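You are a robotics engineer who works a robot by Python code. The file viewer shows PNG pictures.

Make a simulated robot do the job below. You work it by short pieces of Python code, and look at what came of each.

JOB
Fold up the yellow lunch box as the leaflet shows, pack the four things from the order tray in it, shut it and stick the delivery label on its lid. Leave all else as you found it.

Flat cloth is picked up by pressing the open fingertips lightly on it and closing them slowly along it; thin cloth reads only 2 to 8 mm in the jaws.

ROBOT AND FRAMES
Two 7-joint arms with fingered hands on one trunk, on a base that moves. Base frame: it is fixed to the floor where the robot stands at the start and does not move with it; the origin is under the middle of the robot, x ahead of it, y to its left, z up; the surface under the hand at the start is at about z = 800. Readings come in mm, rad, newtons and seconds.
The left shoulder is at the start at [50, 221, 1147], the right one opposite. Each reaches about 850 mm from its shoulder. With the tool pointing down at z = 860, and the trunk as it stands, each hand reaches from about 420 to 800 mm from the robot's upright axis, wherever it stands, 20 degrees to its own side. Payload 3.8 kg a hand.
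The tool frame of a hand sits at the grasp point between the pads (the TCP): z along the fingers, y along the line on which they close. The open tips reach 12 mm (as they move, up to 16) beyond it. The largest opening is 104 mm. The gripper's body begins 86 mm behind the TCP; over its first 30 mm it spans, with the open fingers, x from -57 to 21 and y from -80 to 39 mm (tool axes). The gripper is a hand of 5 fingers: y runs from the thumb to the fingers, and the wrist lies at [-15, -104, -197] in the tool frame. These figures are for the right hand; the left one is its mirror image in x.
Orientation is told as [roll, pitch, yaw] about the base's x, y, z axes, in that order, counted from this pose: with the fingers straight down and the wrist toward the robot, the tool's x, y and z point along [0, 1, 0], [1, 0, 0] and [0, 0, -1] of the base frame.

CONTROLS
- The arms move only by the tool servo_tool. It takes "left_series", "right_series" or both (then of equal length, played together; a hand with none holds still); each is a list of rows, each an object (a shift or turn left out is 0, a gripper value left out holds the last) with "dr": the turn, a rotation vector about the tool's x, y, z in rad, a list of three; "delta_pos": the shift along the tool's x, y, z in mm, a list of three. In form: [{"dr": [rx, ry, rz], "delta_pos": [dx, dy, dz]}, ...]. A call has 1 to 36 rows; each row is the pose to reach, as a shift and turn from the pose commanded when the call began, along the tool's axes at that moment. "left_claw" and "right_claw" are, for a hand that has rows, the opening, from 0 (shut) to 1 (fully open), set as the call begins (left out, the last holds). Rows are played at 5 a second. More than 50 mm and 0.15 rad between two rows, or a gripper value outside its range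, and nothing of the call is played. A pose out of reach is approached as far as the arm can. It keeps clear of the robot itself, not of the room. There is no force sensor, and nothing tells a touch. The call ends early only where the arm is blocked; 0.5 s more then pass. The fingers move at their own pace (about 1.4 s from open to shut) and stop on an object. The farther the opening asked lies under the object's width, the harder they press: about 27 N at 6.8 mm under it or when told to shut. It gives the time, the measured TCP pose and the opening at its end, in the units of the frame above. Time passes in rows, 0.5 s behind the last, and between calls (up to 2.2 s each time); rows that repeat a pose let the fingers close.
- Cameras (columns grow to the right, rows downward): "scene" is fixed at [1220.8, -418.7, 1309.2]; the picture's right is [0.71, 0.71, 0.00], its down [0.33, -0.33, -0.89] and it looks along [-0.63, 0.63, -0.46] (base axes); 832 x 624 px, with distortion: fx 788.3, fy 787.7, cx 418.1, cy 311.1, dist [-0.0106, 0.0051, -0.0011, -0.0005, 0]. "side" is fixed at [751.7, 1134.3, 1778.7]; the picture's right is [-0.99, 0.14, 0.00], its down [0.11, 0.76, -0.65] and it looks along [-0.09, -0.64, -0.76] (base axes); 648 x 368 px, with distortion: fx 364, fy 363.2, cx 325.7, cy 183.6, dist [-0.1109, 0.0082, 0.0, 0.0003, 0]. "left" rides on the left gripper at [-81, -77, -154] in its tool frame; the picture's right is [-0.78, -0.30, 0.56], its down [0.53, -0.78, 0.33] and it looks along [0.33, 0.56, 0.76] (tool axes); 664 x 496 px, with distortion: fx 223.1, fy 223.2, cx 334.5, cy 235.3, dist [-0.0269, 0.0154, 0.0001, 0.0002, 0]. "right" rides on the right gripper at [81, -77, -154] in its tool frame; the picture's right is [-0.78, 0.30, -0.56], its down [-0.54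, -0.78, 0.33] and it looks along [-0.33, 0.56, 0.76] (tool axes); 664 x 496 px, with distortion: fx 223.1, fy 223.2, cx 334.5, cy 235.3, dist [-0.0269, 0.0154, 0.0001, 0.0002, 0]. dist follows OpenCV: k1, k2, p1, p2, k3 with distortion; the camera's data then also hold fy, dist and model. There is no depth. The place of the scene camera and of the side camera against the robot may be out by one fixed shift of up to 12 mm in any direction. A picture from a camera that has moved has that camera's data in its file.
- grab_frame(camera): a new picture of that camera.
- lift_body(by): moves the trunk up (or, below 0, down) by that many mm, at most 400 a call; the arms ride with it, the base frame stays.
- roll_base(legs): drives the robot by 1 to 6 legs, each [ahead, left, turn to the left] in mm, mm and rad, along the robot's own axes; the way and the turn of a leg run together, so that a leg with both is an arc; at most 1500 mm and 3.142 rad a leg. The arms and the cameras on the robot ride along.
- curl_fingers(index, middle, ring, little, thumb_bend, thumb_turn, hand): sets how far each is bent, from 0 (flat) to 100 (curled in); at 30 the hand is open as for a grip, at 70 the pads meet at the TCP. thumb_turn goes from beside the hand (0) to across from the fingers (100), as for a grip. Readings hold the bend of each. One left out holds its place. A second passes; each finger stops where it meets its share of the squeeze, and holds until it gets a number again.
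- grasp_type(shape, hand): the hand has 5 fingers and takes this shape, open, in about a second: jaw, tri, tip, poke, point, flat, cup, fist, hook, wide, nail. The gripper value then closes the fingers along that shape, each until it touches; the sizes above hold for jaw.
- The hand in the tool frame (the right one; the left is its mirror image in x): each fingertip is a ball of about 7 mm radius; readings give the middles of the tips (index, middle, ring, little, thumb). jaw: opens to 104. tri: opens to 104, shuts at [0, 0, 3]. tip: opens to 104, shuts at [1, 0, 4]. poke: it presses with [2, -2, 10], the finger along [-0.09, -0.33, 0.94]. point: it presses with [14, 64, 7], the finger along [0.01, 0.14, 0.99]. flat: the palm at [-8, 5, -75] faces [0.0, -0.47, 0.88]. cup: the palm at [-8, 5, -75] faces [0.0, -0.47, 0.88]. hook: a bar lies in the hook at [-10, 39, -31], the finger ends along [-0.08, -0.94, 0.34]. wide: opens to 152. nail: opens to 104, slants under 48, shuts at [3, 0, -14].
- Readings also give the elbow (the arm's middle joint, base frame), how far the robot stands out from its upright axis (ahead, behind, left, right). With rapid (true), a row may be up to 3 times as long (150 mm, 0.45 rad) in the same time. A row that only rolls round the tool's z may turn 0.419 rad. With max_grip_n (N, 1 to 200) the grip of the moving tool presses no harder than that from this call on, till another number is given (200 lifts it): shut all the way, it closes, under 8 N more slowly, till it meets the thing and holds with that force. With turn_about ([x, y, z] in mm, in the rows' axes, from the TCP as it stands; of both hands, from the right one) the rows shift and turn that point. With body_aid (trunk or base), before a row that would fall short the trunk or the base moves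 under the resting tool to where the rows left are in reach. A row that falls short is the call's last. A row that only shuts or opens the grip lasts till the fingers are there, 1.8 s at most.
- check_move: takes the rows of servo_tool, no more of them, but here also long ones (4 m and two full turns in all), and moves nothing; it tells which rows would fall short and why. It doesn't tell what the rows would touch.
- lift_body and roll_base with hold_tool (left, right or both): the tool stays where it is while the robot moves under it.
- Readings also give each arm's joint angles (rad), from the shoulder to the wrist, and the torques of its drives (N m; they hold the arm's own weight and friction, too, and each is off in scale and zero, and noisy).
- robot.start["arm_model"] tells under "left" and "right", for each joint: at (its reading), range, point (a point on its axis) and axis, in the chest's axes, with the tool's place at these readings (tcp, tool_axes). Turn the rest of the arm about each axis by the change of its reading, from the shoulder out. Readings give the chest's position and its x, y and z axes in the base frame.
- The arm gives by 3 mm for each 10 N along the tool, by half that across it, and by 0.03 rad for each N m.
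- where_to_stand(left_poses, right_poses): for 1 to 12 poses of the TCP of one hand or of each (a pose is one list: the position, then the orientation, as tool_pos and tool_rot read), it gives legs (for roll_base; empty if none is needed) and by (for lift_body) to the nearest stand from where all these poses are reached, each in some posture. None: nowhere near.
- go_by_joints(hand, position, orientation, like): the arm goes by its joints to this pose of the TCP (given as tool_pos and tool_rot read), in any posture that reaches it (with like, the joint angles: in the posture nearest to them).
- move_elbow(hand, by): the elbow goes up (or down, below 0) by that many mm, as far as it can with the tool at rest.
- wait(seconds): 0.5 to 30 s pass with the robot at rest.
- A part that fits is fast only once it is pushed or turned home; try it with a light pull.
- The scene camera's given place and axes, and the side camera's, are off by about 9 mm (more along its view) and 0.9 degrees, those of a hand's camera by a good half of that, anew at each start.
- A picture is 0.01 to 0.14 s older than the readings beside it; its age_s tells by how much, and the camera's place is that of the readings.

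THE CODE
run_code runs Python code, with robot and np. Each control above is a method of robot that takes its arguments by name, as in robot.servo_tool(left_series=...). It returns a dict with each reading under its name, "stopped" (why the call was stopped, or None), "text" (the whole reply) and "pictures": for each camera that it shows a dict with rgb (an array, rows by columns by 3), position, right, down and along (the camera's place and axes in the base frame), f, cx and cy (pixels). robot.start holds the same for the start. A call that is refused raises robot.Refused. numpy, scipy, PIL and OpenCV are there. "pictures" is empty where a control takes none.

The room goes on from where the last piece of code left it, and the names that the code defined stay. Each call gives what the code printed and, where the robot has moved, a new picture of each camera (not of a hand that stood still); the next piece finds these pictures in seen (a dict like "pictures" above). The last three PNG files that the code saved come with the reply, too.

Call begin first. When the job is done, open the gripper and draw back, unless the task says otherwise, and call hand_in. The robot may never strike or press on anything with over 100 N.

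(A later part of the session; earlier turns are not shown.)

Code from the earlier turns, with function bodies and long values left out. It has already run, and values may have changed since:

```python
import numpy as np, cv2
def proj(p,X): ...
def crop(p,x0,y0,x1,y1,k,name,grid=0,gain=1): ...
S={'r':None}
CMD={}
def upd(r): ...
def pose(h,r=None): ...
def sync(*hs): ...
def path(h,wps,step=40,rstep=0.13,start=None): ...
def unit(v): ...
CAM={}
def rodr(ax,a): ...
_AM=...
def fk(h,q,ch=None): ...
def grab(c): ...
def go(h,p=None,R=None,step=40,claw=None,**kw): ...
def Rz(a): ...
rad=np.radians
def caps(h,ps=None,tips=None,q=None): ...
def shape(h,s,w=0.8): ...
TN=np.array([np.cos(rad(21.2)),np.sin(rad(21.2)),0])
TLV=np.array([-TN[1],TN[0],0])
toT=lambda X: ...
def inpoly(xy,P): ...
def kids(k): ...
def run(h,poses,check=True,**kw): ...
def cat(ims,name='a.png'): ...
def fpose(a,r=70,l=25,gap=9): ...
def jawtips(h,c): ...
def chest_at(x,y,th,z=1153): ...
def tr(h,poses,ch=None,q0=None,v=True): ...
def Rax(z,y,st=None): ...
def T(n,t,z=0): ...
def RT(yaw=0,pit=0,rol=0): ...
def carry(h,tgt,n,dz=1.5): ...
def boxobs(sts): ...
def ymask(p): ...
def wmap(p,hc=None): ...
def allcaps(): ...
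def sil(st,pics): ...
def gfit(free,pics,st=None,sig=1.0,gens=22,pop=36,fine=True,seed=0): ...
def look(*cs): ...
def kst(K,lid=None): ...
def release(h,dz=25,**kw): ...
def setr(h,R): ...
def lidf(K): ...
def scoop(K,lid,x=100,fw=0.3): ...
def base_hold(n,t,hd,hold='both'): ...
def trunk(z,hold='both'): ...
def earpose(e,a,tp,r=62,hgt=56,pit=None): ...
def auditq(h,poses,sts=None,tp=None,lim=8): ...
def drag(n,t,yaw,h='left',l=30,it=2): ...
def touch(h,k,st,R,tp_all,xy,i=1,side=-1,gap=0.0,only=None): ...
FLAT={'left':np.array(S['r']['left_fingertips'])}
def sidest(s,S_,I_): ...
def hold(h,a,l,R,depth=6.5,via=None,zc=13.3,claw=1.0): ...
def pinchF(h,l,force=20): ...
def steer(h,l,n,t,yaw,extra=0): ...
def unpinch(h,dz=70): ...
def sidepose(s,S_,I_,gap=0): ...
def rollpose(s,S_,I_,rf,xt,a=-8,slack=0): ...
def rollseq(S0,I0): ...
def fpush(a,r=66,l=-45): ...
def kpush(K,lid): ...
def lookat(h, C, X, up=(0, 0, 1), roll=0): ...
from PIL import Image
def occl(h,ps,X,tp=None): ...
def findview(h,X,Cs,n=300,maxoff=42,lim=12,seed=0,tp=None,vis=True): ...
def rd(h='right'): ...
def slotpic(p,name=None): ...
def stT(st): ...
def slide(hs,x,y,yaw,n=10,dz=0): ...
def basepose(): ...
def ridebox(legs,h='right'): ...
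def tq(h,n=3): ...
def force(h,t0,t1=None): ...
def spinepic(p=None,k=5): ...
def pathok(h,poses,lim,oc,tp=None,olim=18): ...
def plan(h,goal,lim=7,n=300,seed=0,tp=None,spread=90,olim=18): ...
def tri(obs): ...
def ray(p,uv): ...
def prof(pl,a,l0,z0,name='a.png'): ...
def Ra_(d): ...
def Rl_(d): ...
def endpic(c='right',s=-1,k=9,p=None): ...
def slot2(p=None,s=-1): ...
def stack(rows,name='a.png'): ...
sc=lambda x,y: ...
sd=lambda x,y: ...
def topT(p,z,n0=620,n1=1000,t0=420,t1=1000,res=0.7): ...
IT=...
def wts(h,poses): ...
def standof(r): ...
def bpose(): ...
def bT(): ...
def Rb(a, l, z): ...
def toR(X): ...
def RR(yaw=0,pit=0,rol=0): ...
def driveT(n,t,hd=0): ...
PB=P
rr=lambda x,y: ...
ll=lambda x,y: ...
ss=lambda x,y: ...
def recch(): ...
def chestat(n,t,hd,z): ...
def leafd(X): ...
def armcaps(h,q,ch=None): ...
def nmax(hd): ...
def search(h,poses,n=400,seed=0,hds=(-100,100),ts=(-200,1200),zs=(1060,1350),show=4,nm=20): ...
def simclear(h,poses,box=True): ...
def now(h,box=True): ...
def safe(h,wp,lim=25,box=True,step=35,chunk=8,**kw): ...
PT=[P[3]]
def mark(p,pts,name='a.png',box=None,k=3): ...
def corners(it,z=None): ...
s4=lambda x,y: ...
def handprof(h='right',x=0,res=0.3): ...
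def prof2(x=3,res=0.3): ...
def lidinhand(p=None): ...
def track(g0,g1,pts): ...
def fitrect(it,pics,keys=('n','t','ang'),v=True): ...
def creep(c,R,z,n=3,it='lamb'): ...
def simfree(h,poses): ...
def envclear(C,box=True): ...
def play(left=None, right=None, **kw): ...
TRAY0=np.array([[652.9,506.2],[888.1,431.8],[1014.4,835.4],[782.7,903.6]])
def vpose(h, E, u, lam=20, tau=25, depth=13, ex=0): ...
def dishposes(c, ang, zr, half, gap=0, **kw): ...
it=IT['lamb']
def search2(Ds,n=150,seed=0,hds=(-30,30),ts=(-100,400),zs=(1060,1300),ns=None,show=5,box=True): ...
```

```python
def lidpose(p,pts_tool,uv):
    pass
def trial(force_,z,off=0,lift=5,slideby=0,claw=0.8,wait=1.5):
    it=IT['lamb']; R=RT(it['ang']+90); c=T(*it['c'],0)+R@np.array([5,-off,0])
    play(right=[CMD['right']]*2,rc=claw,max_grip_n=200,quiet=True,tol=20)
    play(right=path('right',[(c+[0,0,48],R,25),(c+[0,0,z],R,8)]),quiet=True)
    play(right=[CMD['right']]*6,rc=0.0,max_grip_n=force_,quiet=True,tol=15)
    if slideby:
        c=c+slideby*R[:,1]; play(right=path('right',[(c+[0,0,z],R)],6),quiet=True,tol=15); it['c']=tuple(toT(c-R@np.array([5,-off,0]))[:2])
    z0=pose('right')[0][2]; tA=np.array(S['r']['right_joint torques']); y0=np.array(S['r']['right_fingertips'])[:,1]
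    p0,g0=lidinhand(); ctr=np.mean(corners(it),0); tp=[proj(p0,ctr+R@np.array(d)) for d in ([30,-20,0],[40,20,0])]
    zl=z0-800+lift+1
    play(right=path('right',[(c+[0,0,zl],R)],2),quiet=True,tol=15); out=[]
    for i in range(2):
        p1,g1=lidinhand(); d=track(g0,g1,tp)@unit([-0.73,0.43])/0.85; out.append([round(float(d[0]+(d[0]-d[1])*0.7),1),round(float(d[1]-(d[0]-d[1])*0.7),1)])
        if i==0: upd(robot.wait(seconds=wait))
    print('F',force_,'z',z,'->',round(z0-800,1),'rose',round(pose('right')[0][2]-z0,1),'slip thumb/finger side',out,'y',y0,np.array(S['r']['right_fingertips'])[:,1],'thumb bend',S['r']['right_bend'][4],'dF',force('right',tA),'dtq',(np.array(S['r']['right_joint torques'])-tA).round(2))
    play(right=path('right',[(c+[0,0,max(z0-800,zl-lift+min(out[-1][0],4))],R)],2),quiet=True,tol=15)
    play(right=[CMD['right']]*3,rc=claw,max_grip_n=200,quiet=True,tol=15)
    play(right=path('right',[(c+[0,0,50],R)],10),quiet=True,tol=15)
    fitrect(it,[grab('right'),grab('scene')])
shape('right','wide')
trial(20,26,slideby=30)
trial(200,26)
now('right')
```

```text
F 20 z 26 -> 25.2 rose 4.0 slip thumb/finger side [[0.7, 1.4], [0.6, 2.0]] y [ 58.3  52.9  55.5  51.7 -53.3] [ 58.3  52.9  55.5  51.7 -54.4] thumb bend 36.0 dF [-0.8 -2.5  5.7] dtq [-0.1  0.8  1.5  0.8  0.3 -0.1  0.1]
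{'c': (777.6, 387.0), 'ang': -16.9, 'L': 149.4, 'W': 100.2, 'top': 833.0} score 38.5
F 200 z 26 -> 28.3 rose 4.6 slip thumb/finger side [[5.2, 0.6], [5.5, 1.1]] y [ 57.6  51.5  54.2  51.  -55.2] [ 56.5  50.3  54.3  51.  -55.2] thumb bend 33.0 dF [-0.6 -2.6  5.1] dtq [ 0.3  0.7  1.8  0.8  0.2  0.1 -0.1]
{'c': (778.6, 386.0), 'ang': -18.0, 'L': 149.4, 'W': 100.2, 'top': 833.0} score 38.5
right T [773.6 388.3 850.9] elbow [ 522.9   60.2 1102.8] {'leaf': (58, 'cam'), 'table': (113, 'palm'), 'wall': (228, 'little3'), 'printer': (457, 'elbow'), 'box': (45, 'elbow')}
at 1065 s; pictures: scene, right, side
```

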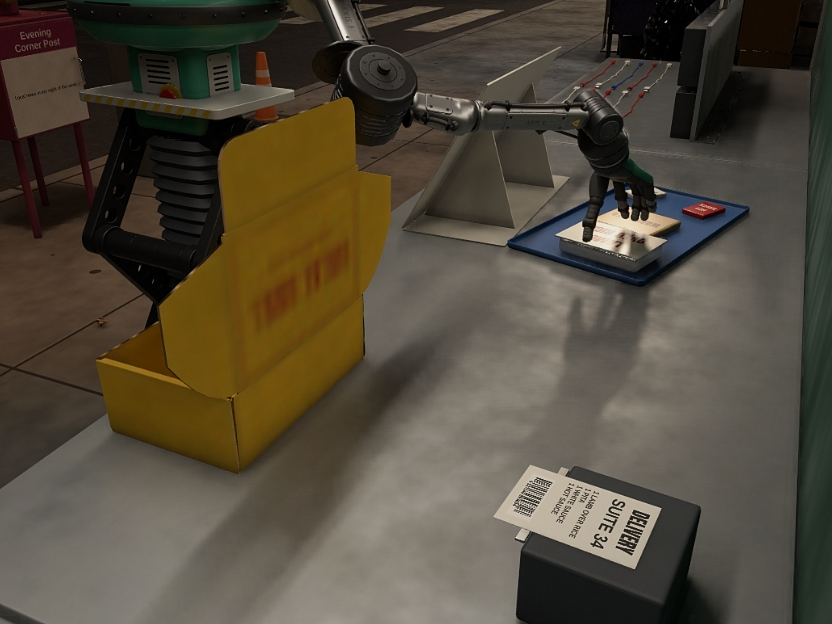

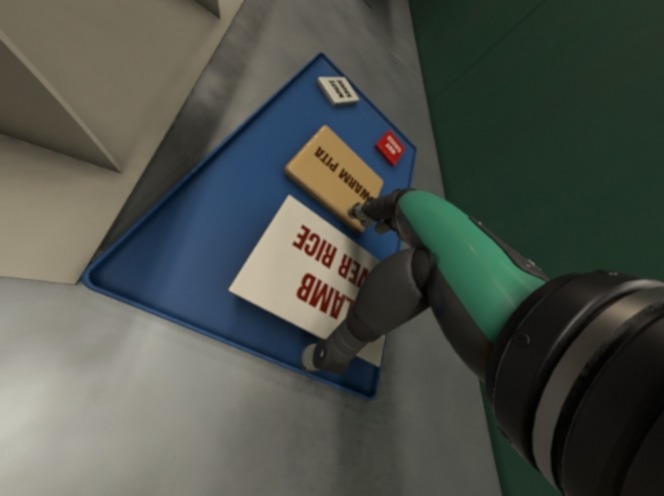

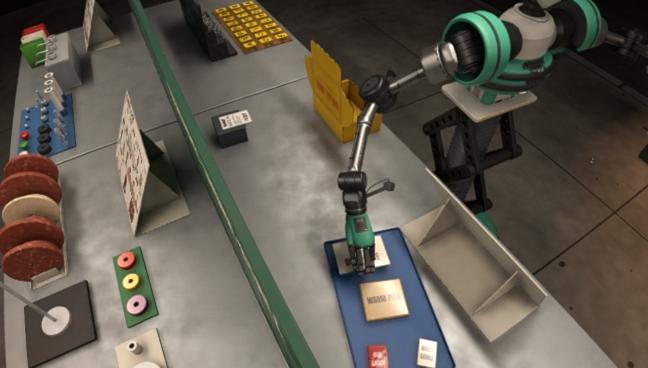

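```python
upd(robot.move_elbow(hand='right',by=50)); sync('right')
trial(20,25,off=6,lift=6,wait=4,claw=0.86)
trial(15,25,off=6,lift=6,wait=4,claw=0.86)
now('right')
```

```text
F 20 z 25 -> 25.9 rose 4.5 slip thumb/finger side [[5.6, 1.3], [5.7, 1.3]] y [ 60.1  52.8  56.   50.3 -56.4] [ 57.8  51.8  55.2  50.3 -55.3] thumb bend 33.0 dF [0.9 0.6 5.8] dtq [1.7 1.6 2.7 1.3 0.2 0.7 0.1]
{'c': (776.7, 378.6), 'ang': -17.4, 'L': 149.4, 'W': 100.2, 'top': 833.0} score 39.6
F 15 z 25 -> 24.4 rose 4.3 slip thumb/finger side [[1.2, 0.9], [1.2, 0.4]] y [ 58.8  53.8  58.1  52.  -54.2] [ 59.1  53.8  56.5  52.  -55.5] thumb bend 33.0 dF [-2.4 -2.5  8.8] dtq [0.3 1.4 2.4 1.7 0.2 0.3 0.1]
{'c': (775.3, 373.5), 'ang': -17.5, 'L': 149.4, 'W': 100.2, 'top': 833.0} score 39.0
right T [769.6 374.4 846.3] elbow [ 531.4   38.1 1121.7] {'leaf': (58, 'cam'), 'table': (108, 'palm'), 'wall': (230, 'little3'), 'printer': (452, 'elbow'), 'box': (53, 'elbow')}
at 1094 s; pictures: scene, right, side
```

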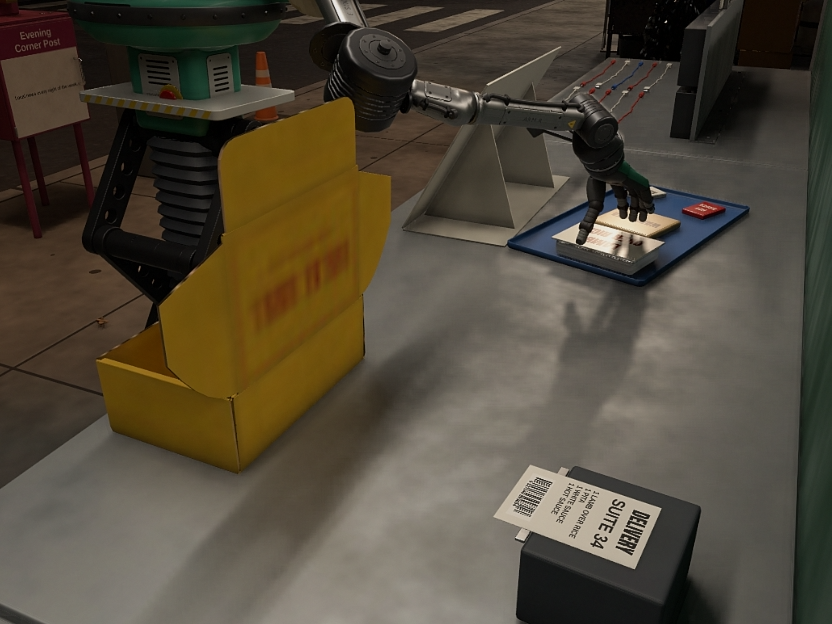

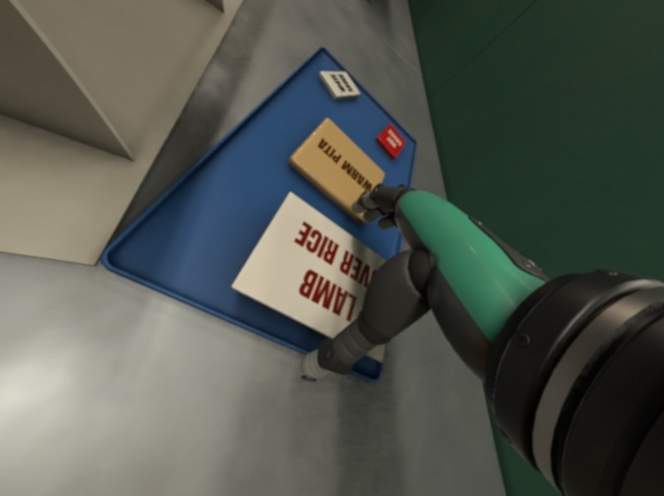

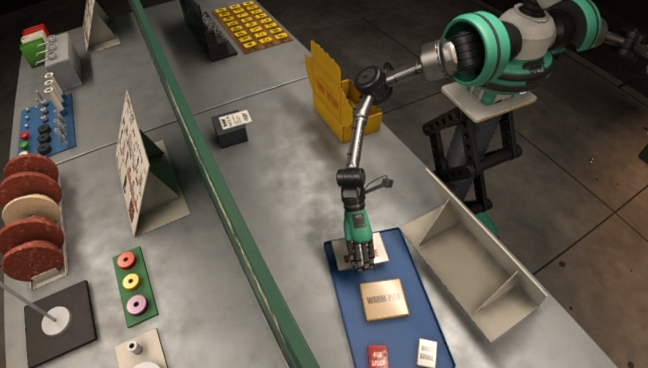

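```python
it=IT['lamb']; R=RT(it['ang']+90); c=T(*it['c'],0)+R@np.array([5,0,0]); c2=c+T(-10,-160)-T(0,0)
for st in [(131,207,86,1285),(131,300,86,1285),(131,330,86,1330),(110,330,75,1330),(131,400,86,1330)]:
    ch=chestat(*st); ps=[(c+[0,0,26],R),((c+c2)/2+[0,0,45],R),(c2+[0,0,26],R)]; W,M,Q=tr('right',ps,ch,q0=S['r']['right_joint angles'],v=False)
    print(st,round(W,1),round(M,2),[{k:v for k,v in envclear(armcaps('right',q,ch)).items() if k in('leaf','box')} for q in (Q[0],Q[-1])],Q[-1].round(1))
```

```text
(131, 207, 86, 1285) 0.0 0.54 [{'leaf': (124, 'wristj'), 'box': (48, 'elbow')}, {'leaf': (227, 'wristj'), 'box': (37, 'fore')}] [-0.6  0.2  1.3  1.6  1.2 -1.2 -1.1]
(131, 300, 86, 1285) 0.0 0.47 [{'leaf': (106, 'fore'), 'box': (114, 'elbow')}, {'leaf': (192, 'fore'), 'box': (80, 'fore')}] [-0.6  0.2  1.5  1.4  1.3 -1.3 -1.3]
(131, 330, 86, 1330) 0.0 0.46 [{'leaf': (97, 'fore'), 'box': (151, 'elbow')}, {'leaf': (175, 'fore'), 'box': (99, 'fore')}] [-0.6  0.2  1.5  1.2  1.3 -1.3 -1.5]
(110, 330, 75, 1330) 0.0 0.55 [{'leaf': (107, 'fore'), 'box': (133, 'elbow')}, {'leaf': (195, 'fore'), 'box': (85, 'fore')}] [-0.6  0.4  1.2  1.2  1.4 -1.2 -1.4]
(131, 400, 86, 1330) 0.0 0.42 [{'leaf': (71, 'fore'), 'box': (203, 'elbow')}, {'leaf': (129, 'elbow'), 'box': (125, 'fore')}] [-0.7  0.3  1.6  1.   1.4 -1.4 -1.7]
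at 1094 s; pictures: none, as the robot has not moved
```

```python
go('right',CMD['right'][0]+[0,0,35],quiet=True)
base_hold(131,330,21.2+86,hold='right'); trunk(1320,hold='right'); now('right')
def slipnow():
    p1,g1=lidinhand(); d=track(GR['g0'],g1,GR['tp'])@unit([-0.73,0.43])/0.85; return round(float(d[0]+(d[0]-d[1])*0.7),1),round(float(d[1]-(d[0]-d[1])*0.7),1)
GR={}
def dishgrip(force_=15,z=25,push=8):
    it=IT['lamb']; R=RT(it['ang']+90); c=T(*it['c'],0)+R@np.array([5,0,0])
    play(right=[CMD['right']]*2,rc=0.8,max_grip_n=200,quiet=True,tol=20)
    play(right=path('right',[(c+[0,0,48],R,25)]),quiet=True); sync('right')
    play(right=path('right',[(c+[0,0,44],R,8),(c+[0,0,z],R,8)]),quiet=True)
    play(right=[CMD['right']]*6,rc=0.0,max_grip_n=force_,quiet=True,tol=15)
    if push:
        c=c+push*R[:,1]; play(right=path('right',[(c+[0,0,z],R)],3),quiet=True,tol=15); it['c']=tuple(toT(c-R@np.array([5,0,0]))[:2])
    p0,g0=lidinhand(); ctr=np.mean(corners(it),0); GR.update(g0=g0,tp=[proj(p0,ctr+R@np.array(d)) for d in ([30,-20,0],[40,20,0])],c=c,R=R,z0=pose('right')[0][2]-800)
    print('grip z',round(GR['z0'],1),np.array(S['r']['right_fingertips'])[:,1])
def dishdown(s=0):
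    c,R=GR['c'],GR['R']
    play(right=path('right',[(c+[0,0,GR['z0']+min(s,4)],R)],3),quiet=True,tol=15)
    play(right=[CMD['right']]*3,rc=0.8,max_grip_n=200,quiet=True,tol=15)
    play(right=path('right',[(c+[0,0,52],R)],10),quiet=True,tol=15); fitrect(IT['lamb'],[grab('right'),grab('scene')])
fitrect(IT['lamb'],[grab('right'),grab('scene')])
for k in range(3):
    dishgrip(push=8); c,R=GR['c'],GR['R']; ok=True
    for dz in (6,11,17):
        play(right=path('right',[(c+[0,0,GR['z0']+dz],R)],2),quiet=True,tol=15); s=slipnow(); print(dz,s)
        if s[0]>3: ok=False; break
    if ok: break
    dishdown(s[0])
print(ok); crop(grab('scene'),500,160,740,300,4,'a.png',gain=1.4)
```

```text
base [131.2 332.5] 106.91392457141163 
chest [11.4, 333.0, 1315.2] 
right T [769.7 374.3 884.1] elbow [ 469.1  111.7 1157.3] {'leaf': (62, 'cam'), 'table': (146, 'palm'), 'wall': (229, 'little3'), 'printer': (524, 'wristj'), 'box': (138, 'elbow')}
{'c': (775.3, 373.6), 'ang': -17.4, 'L': 149.4, 'W': 100.2, 'top': 833.0} score 45.9
grip z 26.0 [ 57.5  50.4  52.6  51.5 -59.3]
6 (0.7, 1.8)
11 (8.0, 2.2)
{'c': (777.5, 378.7), 'ang': -17.8, 'L': 149.4, 'W': 100.2, 'top': 833.0} score 40.6
grip z 26.1 [ 56.6  48.8  53.5  48.3 -59.6]
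6 (0.6, 2.2)
11 (11.9, 2.9)
{'c': (780.6, 384.8), 'ang': -18.0, 'L': 149.4, 'W': 100.2, 'top': 833.0} score 37.8
grip z 25.1 [ 57.9  51.3  54.   48.9 -57.2]
6 (0.9, 0.8)
11 (7.2, 1.7)
{'c': (782.2, 389.8), 'ang': -18.7, 'L': 149.4, 'W': 100.2, 'top': 833.0} score 39.1
False
at 1135 s; pictures: scene, right, left, side, a.png
```

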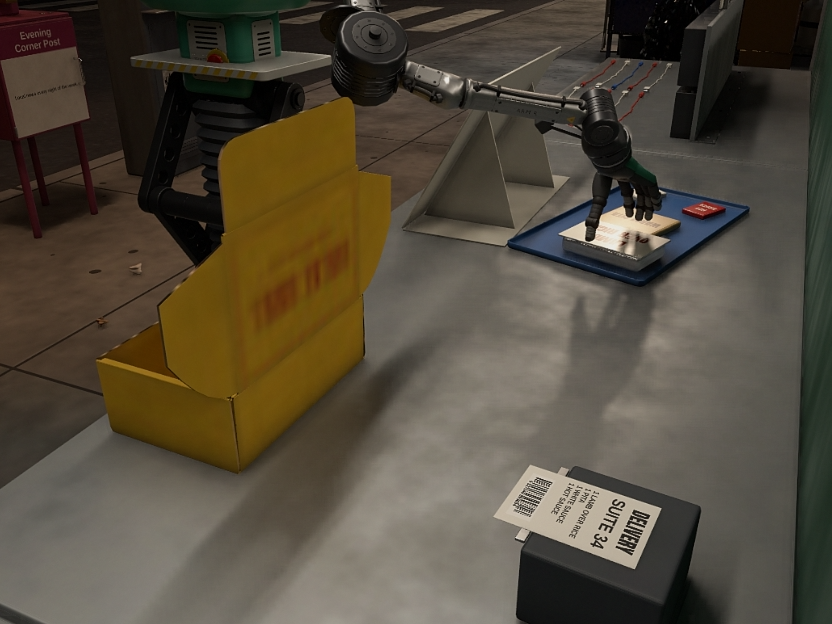

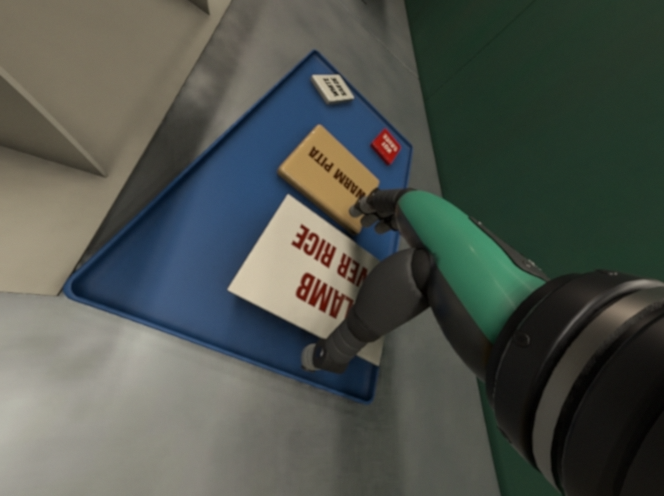

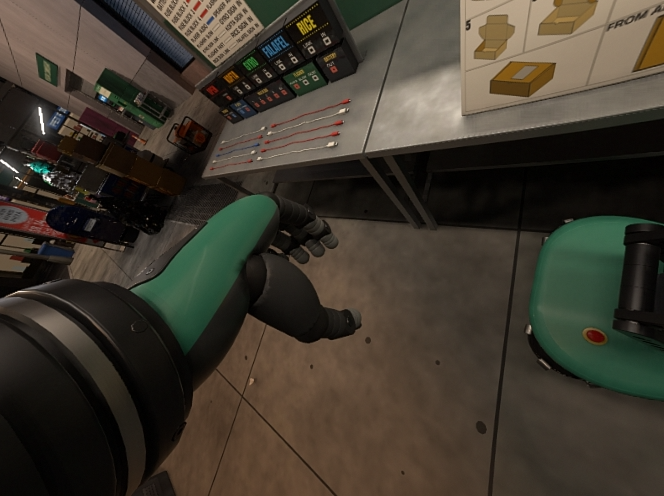

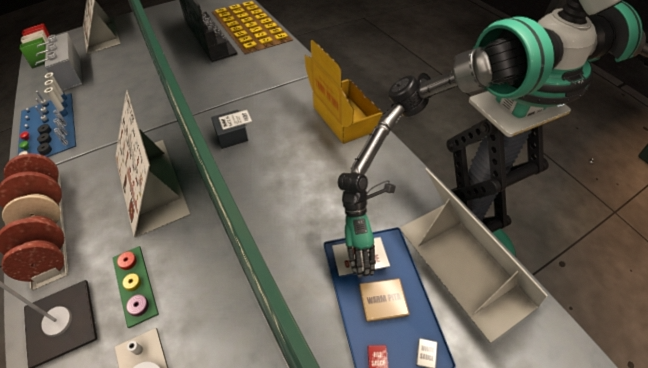

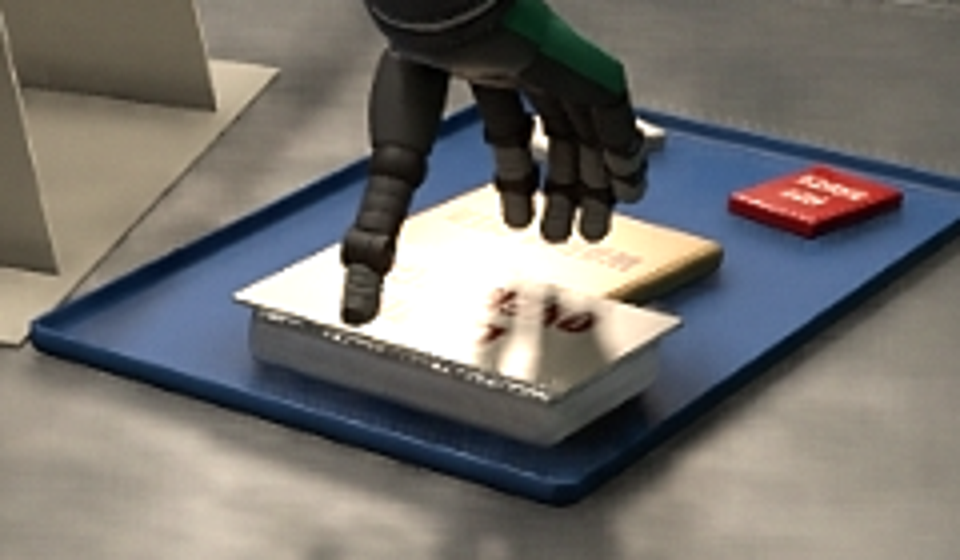

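```python
def dishdown(s=0):
    c,R=GR['c'],GR['R']; z=CMD['right'][0][2]-800
    play(right=path('right',[(c+[0,0,max(GR['z0'],min(z,GR['z0']+max(s,0)))],R)],3),quiet=True,tol=20)
    play(right=[CMD['right']]*3,rc=0.8,max_grip_n=200,quiet=True,tol=20)
    play(right=path('right',[(c+[0,0,52],R)],10),quiet=True,tol=15); fitrect(IT['lamb'],[grab('right'),grab('scene')])
for F_,z_ in ((15,16),(15,18),(20,16)):
    dishgrip(F_,z_,push=-4); c,R=GR['c'],GR['R']; ok=True
    for dz in (6,11,17):
        play(right=path('right',[(c+[0,0,GR['z0']+dz],R)],2),quiet=True,tol=15); s=slipnow(); print(dz,s,np.array(S['r']['right_fingertips'])[:,1])
        if s[0]>max(5,0.6*dz): ok=False; break
    if ok: break
    dishdown(s[0])
print(ok); crop(grab('scene'),500,160,740,300,4,'a.png',gain=1.4)
```

```text
grip z 16.5 [ 60.7  52.6  53.9  56.4 -57. ]
6 (5.2, 1.5) [ 60.7  52.6  52.9  56.4 -57.9]
{'c': (781.7, 386.1), 'ang': -19.8, 'L': 149.4, 'W': 100.2, 'top': 833.0} score 38.0
grip z 19.6 [ 60.8  49.5  49.2  59.1 -60.1]
6 (0.9, 2.9) [ 60.9  50.6  49.9  59.1 -58.7]
11 (0.2, 6.9) [ 59.   50.6  50.6  59.1 -58.1]
17 (0.7, 11.8) [ 58.   48.8  50.1  59.1 -59.2]
True
at 1155 s; pictures: scene, right, side, a.png
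```

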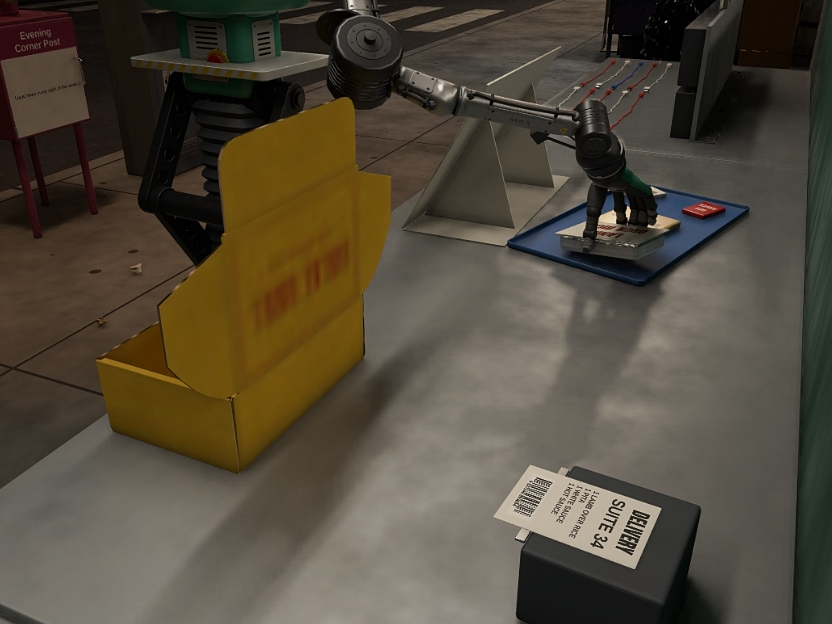

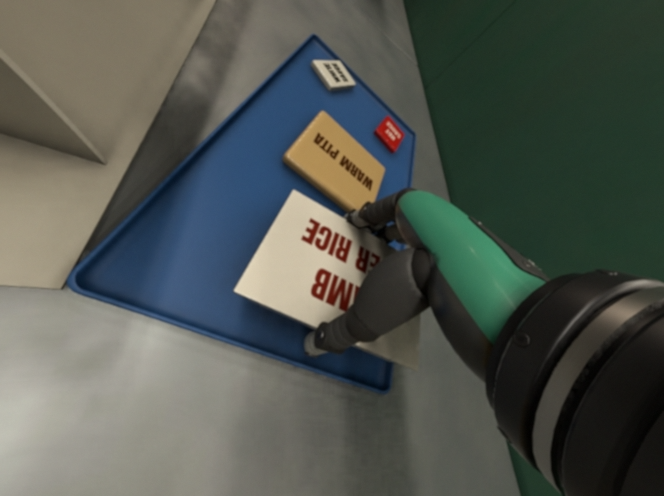

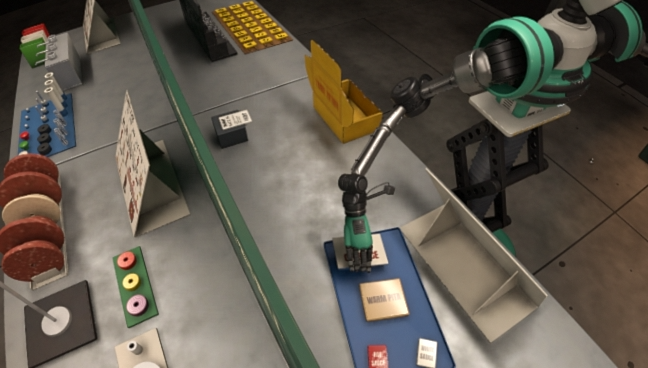

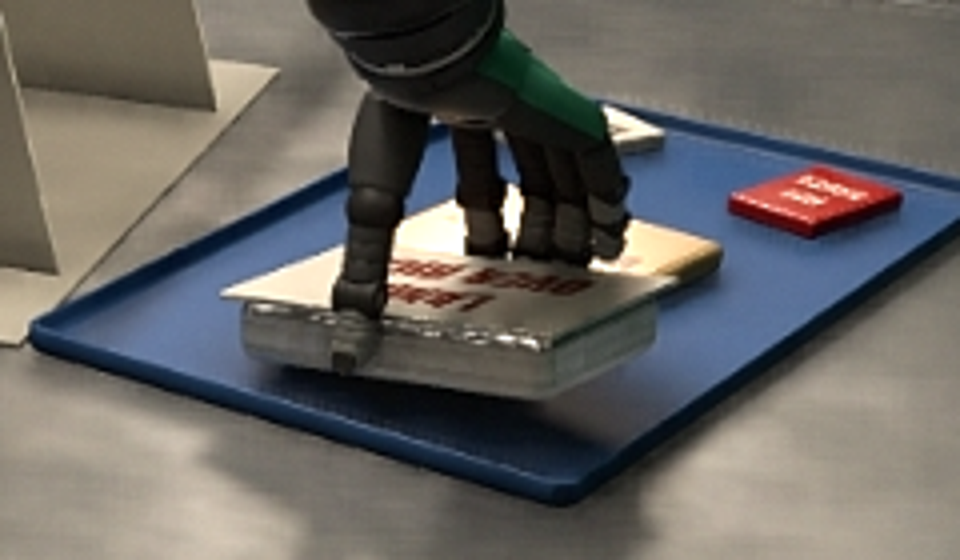

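```python
def dishgrip(force_=15,z=18,push=0,xo=14):
    it=IT['lamb']; R=RT(it['ang']+90); c=T(*it['c'],0)+R@np.array([xo,0,0])
    play(right=[CMD['right']]*2,rc=0.8,max_grip_n=200,quiet=True,tol=20)
    play(right=path('right',[(c+[0,0,48],R,25)]),quiet=True); sync('right')
    play(right=path('right',[(c+[0,0,44],R,8),(c+[0,0,z],R,8)]),quiet=True)
    play(right=[CMD['right']]*6,rc=0.0,max_grip_n=force_,quiet=True,tol=15)
    if push:
        c=c+push*R[:,1]; play(right=path('right',[(c+[0,0,z],R)],3),quiet=True,tol=15); it['c']=tuple(toT(c-R@np.array([xo,0,0]))[:2])
    p0,g0=lidinhand(); ctr=np.mean(corners(it),0); GR.update(g0=g0,tp=[proj(p0,ctr+R@np.array(d)) for d in ([30,-20,0],[40,20,0])],c=c,R=R,z0=pose('right')[0][2]-800)
    print('grip z',round(GR['z0'],1),np.array(S['r']['right_fingertips'])[:,1])
dishdown(0)
dishgrip(15,18,xo=13); c,R=GR['c'],GR['R']; ok=True
for dz in (6,11,17):
    play(right=path('right',[(c+[0,0,GR['z0']+dz],R)],2),quiet=True,tol=15); s=slipnow(); print(dz,s,np.array(S['r']['right_fingertips'])[:,1])
    if s[0]>max(5,0.6*dz): ok=False; break
print(ok); crop(grab('scene'),500,160,740,300,4,'a.png',gain=1.4)
```

```text
{'c': (779.8, 377.7), 'ang': -20.4, 'L': 149.4, 'W': 100.2, 'top': 833.0} score 39.1
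grip z 19.2 [ 59.1  52.   52.7  59.1 -59.3]
6 (5.2, 2.0) [ 57.2  52.   53.5  59.1 -58.8]
False
at 1166 s; pictures: scene, right, side, a.png
```

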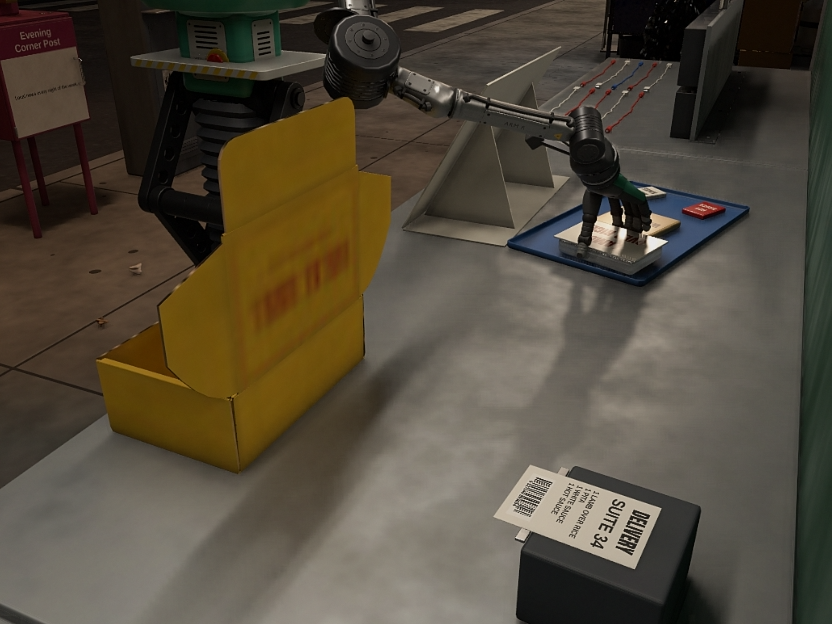

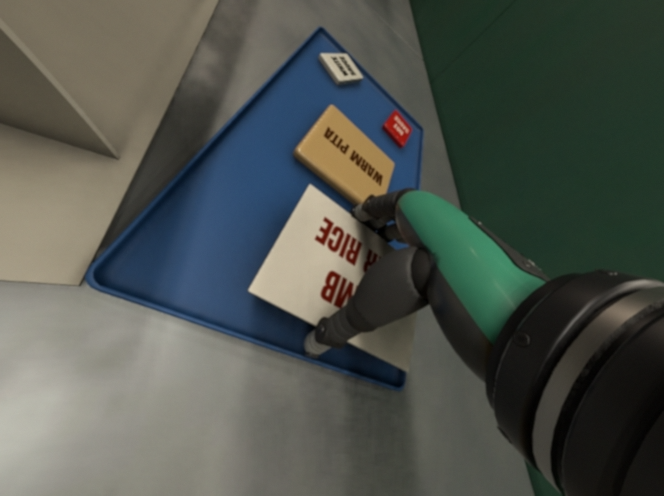

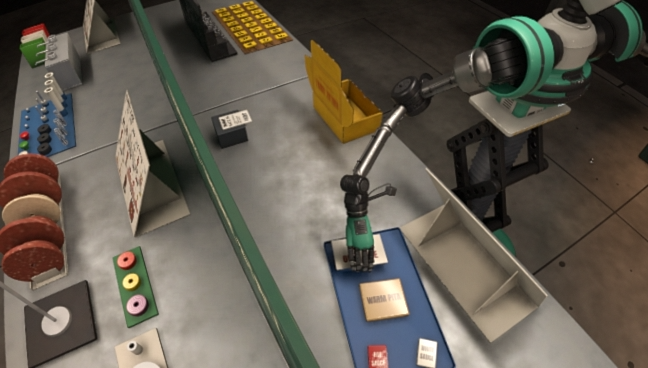

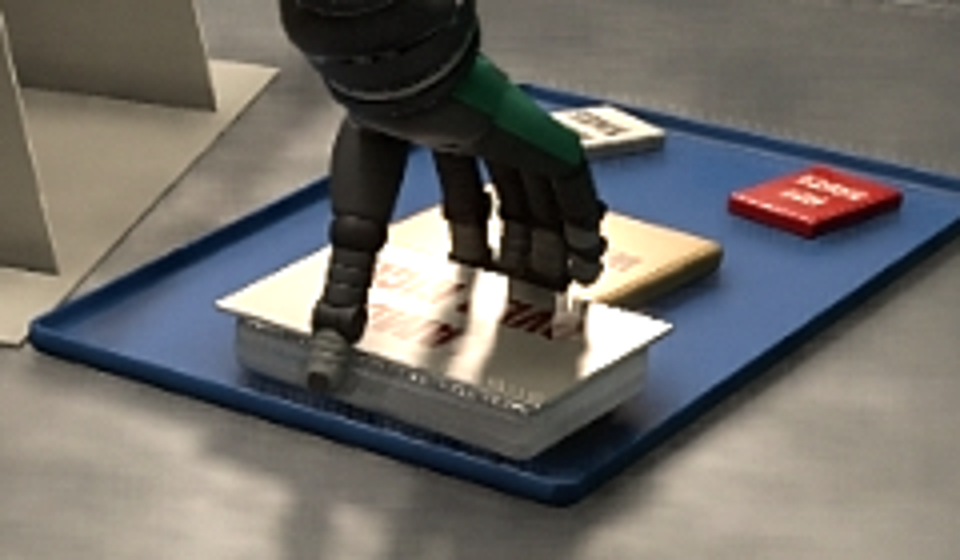

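```python
for dz in (10,14,18,23):
    play(right=path('right',[(c+[0,0,GR['z0']+dz],R)],2),quiet=True,tol=15); s=slipnow(); print(dz,s,np.array(S['r']['right_fingertips'])[:,1])
    if s[0]>12: ok=False; break
crop(grab('scene'),500,160,740,300,4,'a.png',gain=1.4)
```

```text
10 (8.8, 2.3) [ 56.3  52.   52.3  59.1 -58.1]
14 (14.1, 3.6) [ 56.1  52.   51.3  59.1 -56.2]
at 1167 s; pictures: scene, right, side, a.png
```

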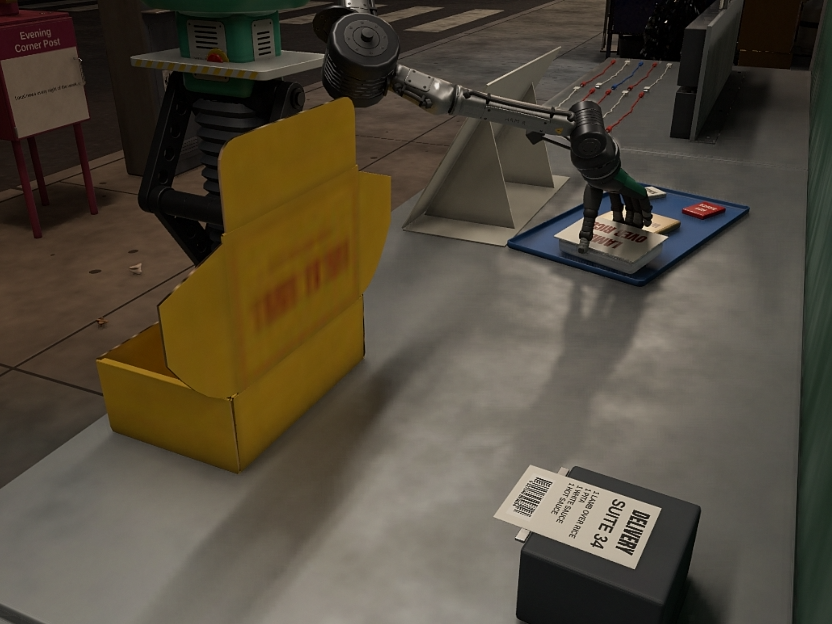

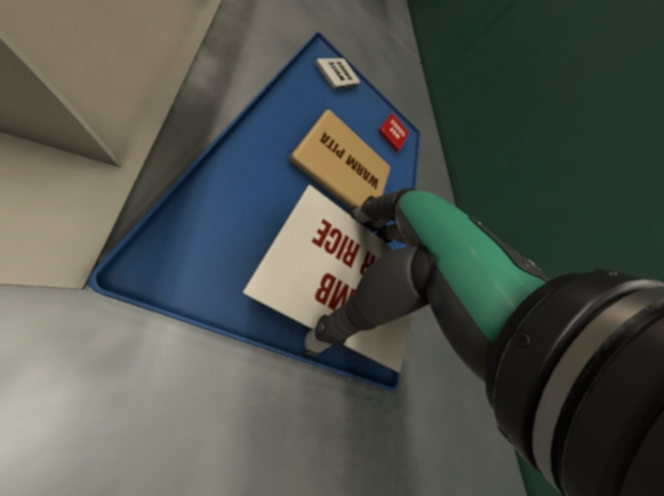

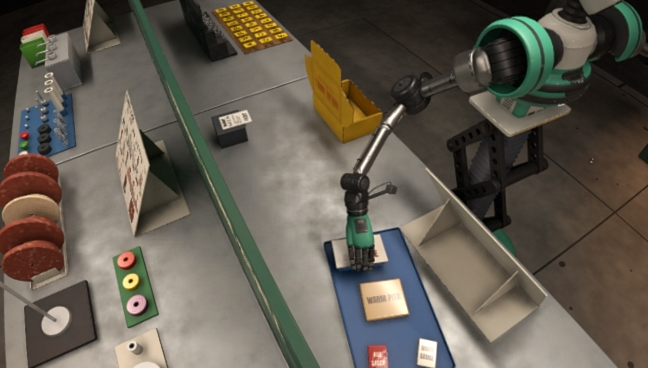

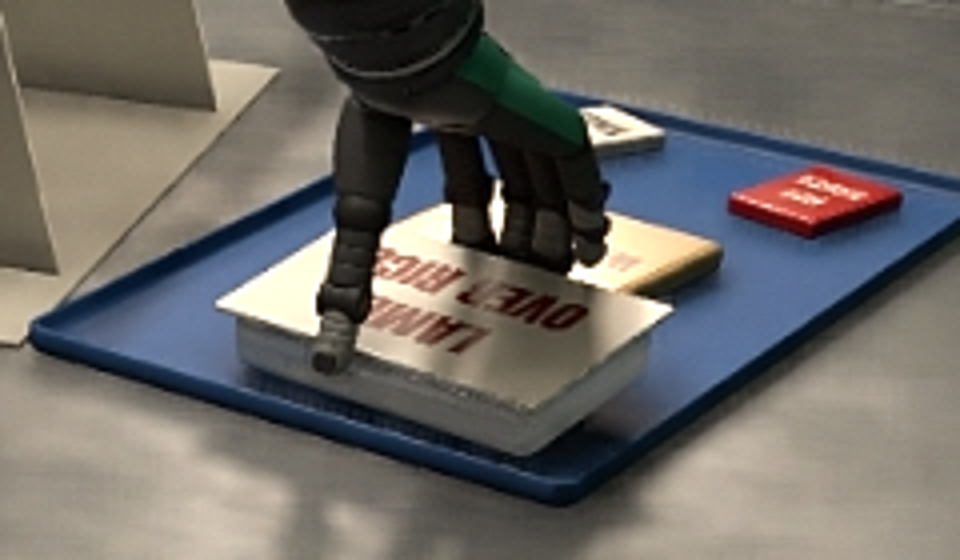

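```python
dishdown(8)
def polyd(Y,Pg):
    A=Pg;Bv=np.roll(Pg,-1,0)-Pg; d=Y[:,None]-A[None]; t=np.clip((d*Bv).sum(2)/(Bv**2).sum(1),0,1)
    e=np.sqrt(((d-t[...,None]*Bv)**2).sum(2).min(1)); e[inpoly(Y,Pg)]=0; return e
def leafd(X):
    Y=np.c_[X@TN,X[:,2]]; tt=X@TLV; out=np.maximum(0,np.maximum(353-tt,tt-775))
    return np.min([np.hypot(polyd(Y,np.array([[417,800],[571,1066],[579,1062],[427,800.]])),out),np.hypot(polyd(Y,np.array([[420,799],[420,804],[615,804],[615,799.]])),out),np.hypot(polyd(Y,np.array([[420,800],[550,1020],[615,800.]])),np.maximum(0,np.maximum(415-tt,tt-715)))],0)
P=look()
def trayfit(P,init):
    it=dict(init); fitrect(it,P); return it
TR0=dict(c=tuple(TRAY0.mean(0)),ang=-17.0,L=244,W=420,top=810)
TR=trayfit([P[3],P[0],P[1]],dict(TR0,c=(793,524))); fitrect(TR,[P[3],P[0],P[1]],keys=('n','t','ang','L','W'))
TR0=dict(TR,c=tuple(TRAY0.mean(0))); fitrect(TR0,[PT[0],PB[0],PB[1]])
it=IT['lamb']; e=Rz(rad(it['ang']))@TN; u=np.cross([0,0,1.],e)
et=Rz(rad(TR['ang']))@TN; ut=np.cross([0,0,1.],et); rim=T(*TR['c'])@ut-TR['W']/2
Q0=T(*it['c'],3.5)+70*e-45*u; print('far thumb corner inside rim by',Q0@ut-rim)
R=RT(it['ang']+90); H0=(T(*it['c'],22)+R@np.array([60,0,0]),R)
def dishmove(dQ,psi,th,f=0.6):
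    Rd=Rz(rad(psi))@rodr(u,rad(th)); Rh=Rz(rad(psi))@rodr(u,rad(th*f))
    return (Q0+dQ+Rd@(H0[0]-Q0),Rh@H0[1])
dq=ut*(32-(Q0@ut-rim)); ax=-(Rz(rad(45))@e)
SEQ=[dishmove(0*ut,0,3),dishmove(0*ut,0,7),dishmove(dq,0,13)]+[dishmove(dq,a,13) for a in (15,30,45)]+[dishmove(dq+ax*d,45,13) for d in (30,60,90,120,150,185)]
for ps in SEQ: print(toT(ps[0]),end=' ')
print(simclear('right',[H0]+SEQ))
```

```text
{'c': (778.6, 375.4), 'ang': -21.7, 'L': 149.4, 'W': 100.2, 'top': 833.0} score 40.1
{'c': (790.9, 519.2), 'ang': -16.7, 'L': 244.0, 'W': 420.0, 'top': 810.0} score 47.5
{'c': (793.4, 526.7), 'ang': -16.5, 'L': 245.8, 'W': 435.9, 'top': 810.0} score 50.4
{'c': (834.8, 675.2), 'ang': -17.1, 'L': 245.8, 'W': 435.9, 'top': 810.0} score 55.4
far thumb corner inside rim by 17.518068461260896
[723.9 397.2 828.8] [725.8 396.4 837.7] [733.9 408.7 850.8] [714.7 380.6 850.8] [703.4 348.4 850.8] [700.8 314.5 850.8] [673.2 302.6 850.8] [645.7 290.7 850.8] [618.1 278.9 850.8] [590.6 267.  850.8] [563.  255.1 850.8] [530.9 241.3 850.8] (np.float64(0.0), {'leaf': (40, 'cam'), 'table': (84, 'palm'), 'wall': (226, 'wristj'), 'printer': (463, 'wristj'), 'box': (107, 'wristj')})
at 1171 s; pictures: scene, right, side
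```

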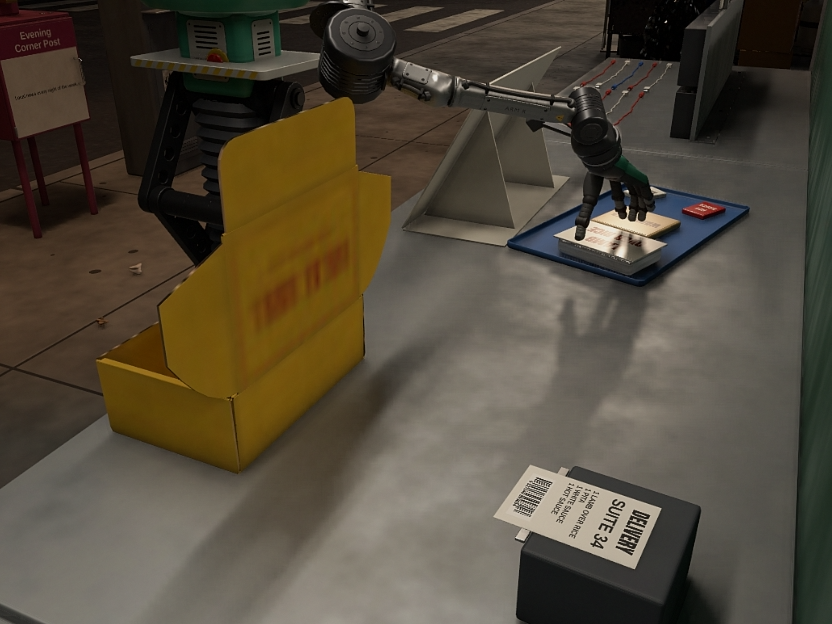

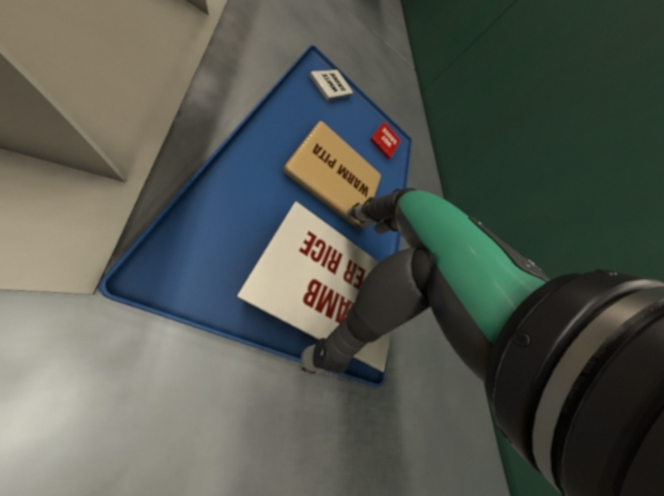

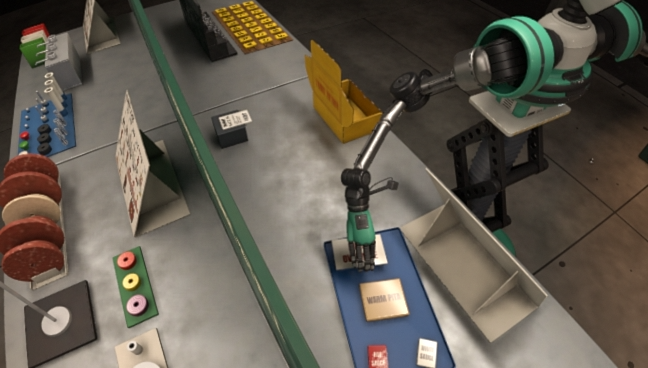

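```python
import inspect,time
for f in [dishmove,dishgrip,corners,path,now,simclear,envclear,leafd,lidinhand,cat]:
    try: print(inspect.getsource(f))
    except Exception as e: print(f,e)
P=look()
crop(P[0],400,60,832,400,2.5,'a.png',gain=1.2)
crop(P[1],160,60,480,300,3.5,'b.png',gain=1.2)
Image.fromarray(P[3]['rgb']).resize((1328,992)).save('c.png')
```

```text
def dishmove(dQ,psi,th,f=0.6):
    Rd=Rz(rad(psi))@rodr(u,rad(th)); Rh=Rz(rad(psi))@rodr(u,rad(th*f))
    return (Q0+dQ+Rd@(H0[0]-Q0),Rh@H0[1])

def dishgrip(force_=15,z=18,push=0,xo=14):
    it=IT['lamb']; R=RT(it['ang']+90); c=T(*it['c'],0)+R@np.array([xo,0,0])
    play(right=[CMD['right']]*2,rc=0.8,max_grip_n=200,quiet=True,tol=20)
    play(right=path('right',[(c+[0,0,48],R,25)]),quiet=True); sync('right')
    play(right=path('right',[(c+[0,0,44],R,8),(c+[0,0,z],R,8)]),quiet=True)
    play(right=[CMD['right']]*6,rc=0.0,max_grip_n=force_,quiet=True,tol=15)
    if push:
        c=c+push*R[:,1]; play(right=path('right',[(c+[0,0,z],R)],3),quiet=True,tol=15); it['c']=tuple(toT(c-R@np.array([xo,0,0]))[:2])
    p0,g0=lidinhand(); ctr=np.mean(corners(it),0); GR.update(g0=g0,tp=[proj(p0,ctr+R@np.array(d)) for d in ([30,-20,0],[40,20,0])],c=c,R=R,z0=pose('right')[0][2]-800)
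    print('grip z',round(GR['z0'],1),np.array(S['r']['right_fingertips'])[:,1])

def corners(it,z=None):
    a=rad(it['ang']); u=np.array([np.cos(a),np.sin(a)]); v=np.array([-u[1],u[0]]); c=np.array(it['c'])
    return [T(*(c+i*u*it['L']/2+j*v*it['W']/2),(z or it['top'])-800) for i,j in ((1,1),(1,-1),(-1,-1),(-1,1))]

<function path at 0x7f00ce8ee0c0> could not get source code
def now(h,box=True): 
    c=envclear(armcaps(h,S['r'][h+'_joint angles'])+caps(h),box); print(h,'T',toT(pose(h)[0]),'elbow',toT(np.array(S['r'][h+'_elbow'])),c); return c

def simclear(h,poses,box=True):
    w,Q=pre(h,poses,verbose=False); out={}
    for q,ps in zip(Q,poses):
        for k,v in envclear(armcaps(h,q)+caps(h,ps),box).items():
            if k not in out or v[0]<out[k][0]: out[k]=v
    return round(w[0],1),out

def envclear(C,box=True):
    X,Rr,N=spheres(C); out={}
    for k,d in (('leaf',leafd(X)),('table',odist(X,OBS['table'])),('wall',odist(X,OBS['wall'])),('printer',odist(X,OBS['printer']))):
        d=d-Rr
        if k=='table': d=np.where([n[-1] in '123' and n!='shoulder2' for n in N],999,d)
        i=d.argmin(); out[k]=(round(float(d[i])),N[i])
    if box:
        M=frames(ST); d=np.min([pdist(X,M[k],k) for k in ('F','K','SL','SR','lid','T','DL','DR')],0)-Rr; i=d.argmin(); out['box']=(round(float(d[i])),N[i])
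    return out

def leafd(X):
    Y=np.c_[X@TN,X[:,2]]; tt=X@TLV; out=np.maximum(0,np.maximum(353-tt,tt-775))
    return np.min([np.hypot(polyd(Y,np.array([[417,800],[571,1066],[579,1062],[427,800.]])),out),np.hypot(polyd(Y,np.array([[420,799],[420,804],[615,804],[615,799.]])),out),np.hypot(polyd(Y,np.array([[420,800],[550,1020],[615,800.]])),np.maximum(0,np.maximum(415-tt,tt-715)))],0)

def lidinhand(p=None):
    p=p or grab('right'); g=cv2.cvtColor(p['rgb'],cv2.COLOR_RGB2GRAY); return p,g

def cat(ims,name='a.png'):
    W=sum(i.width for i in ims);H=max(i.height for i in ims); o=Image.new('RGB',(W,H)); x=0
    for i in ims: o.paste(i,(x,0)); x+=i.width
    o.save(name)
at 1171 s; pictures: a.png, b.png, c.png
```

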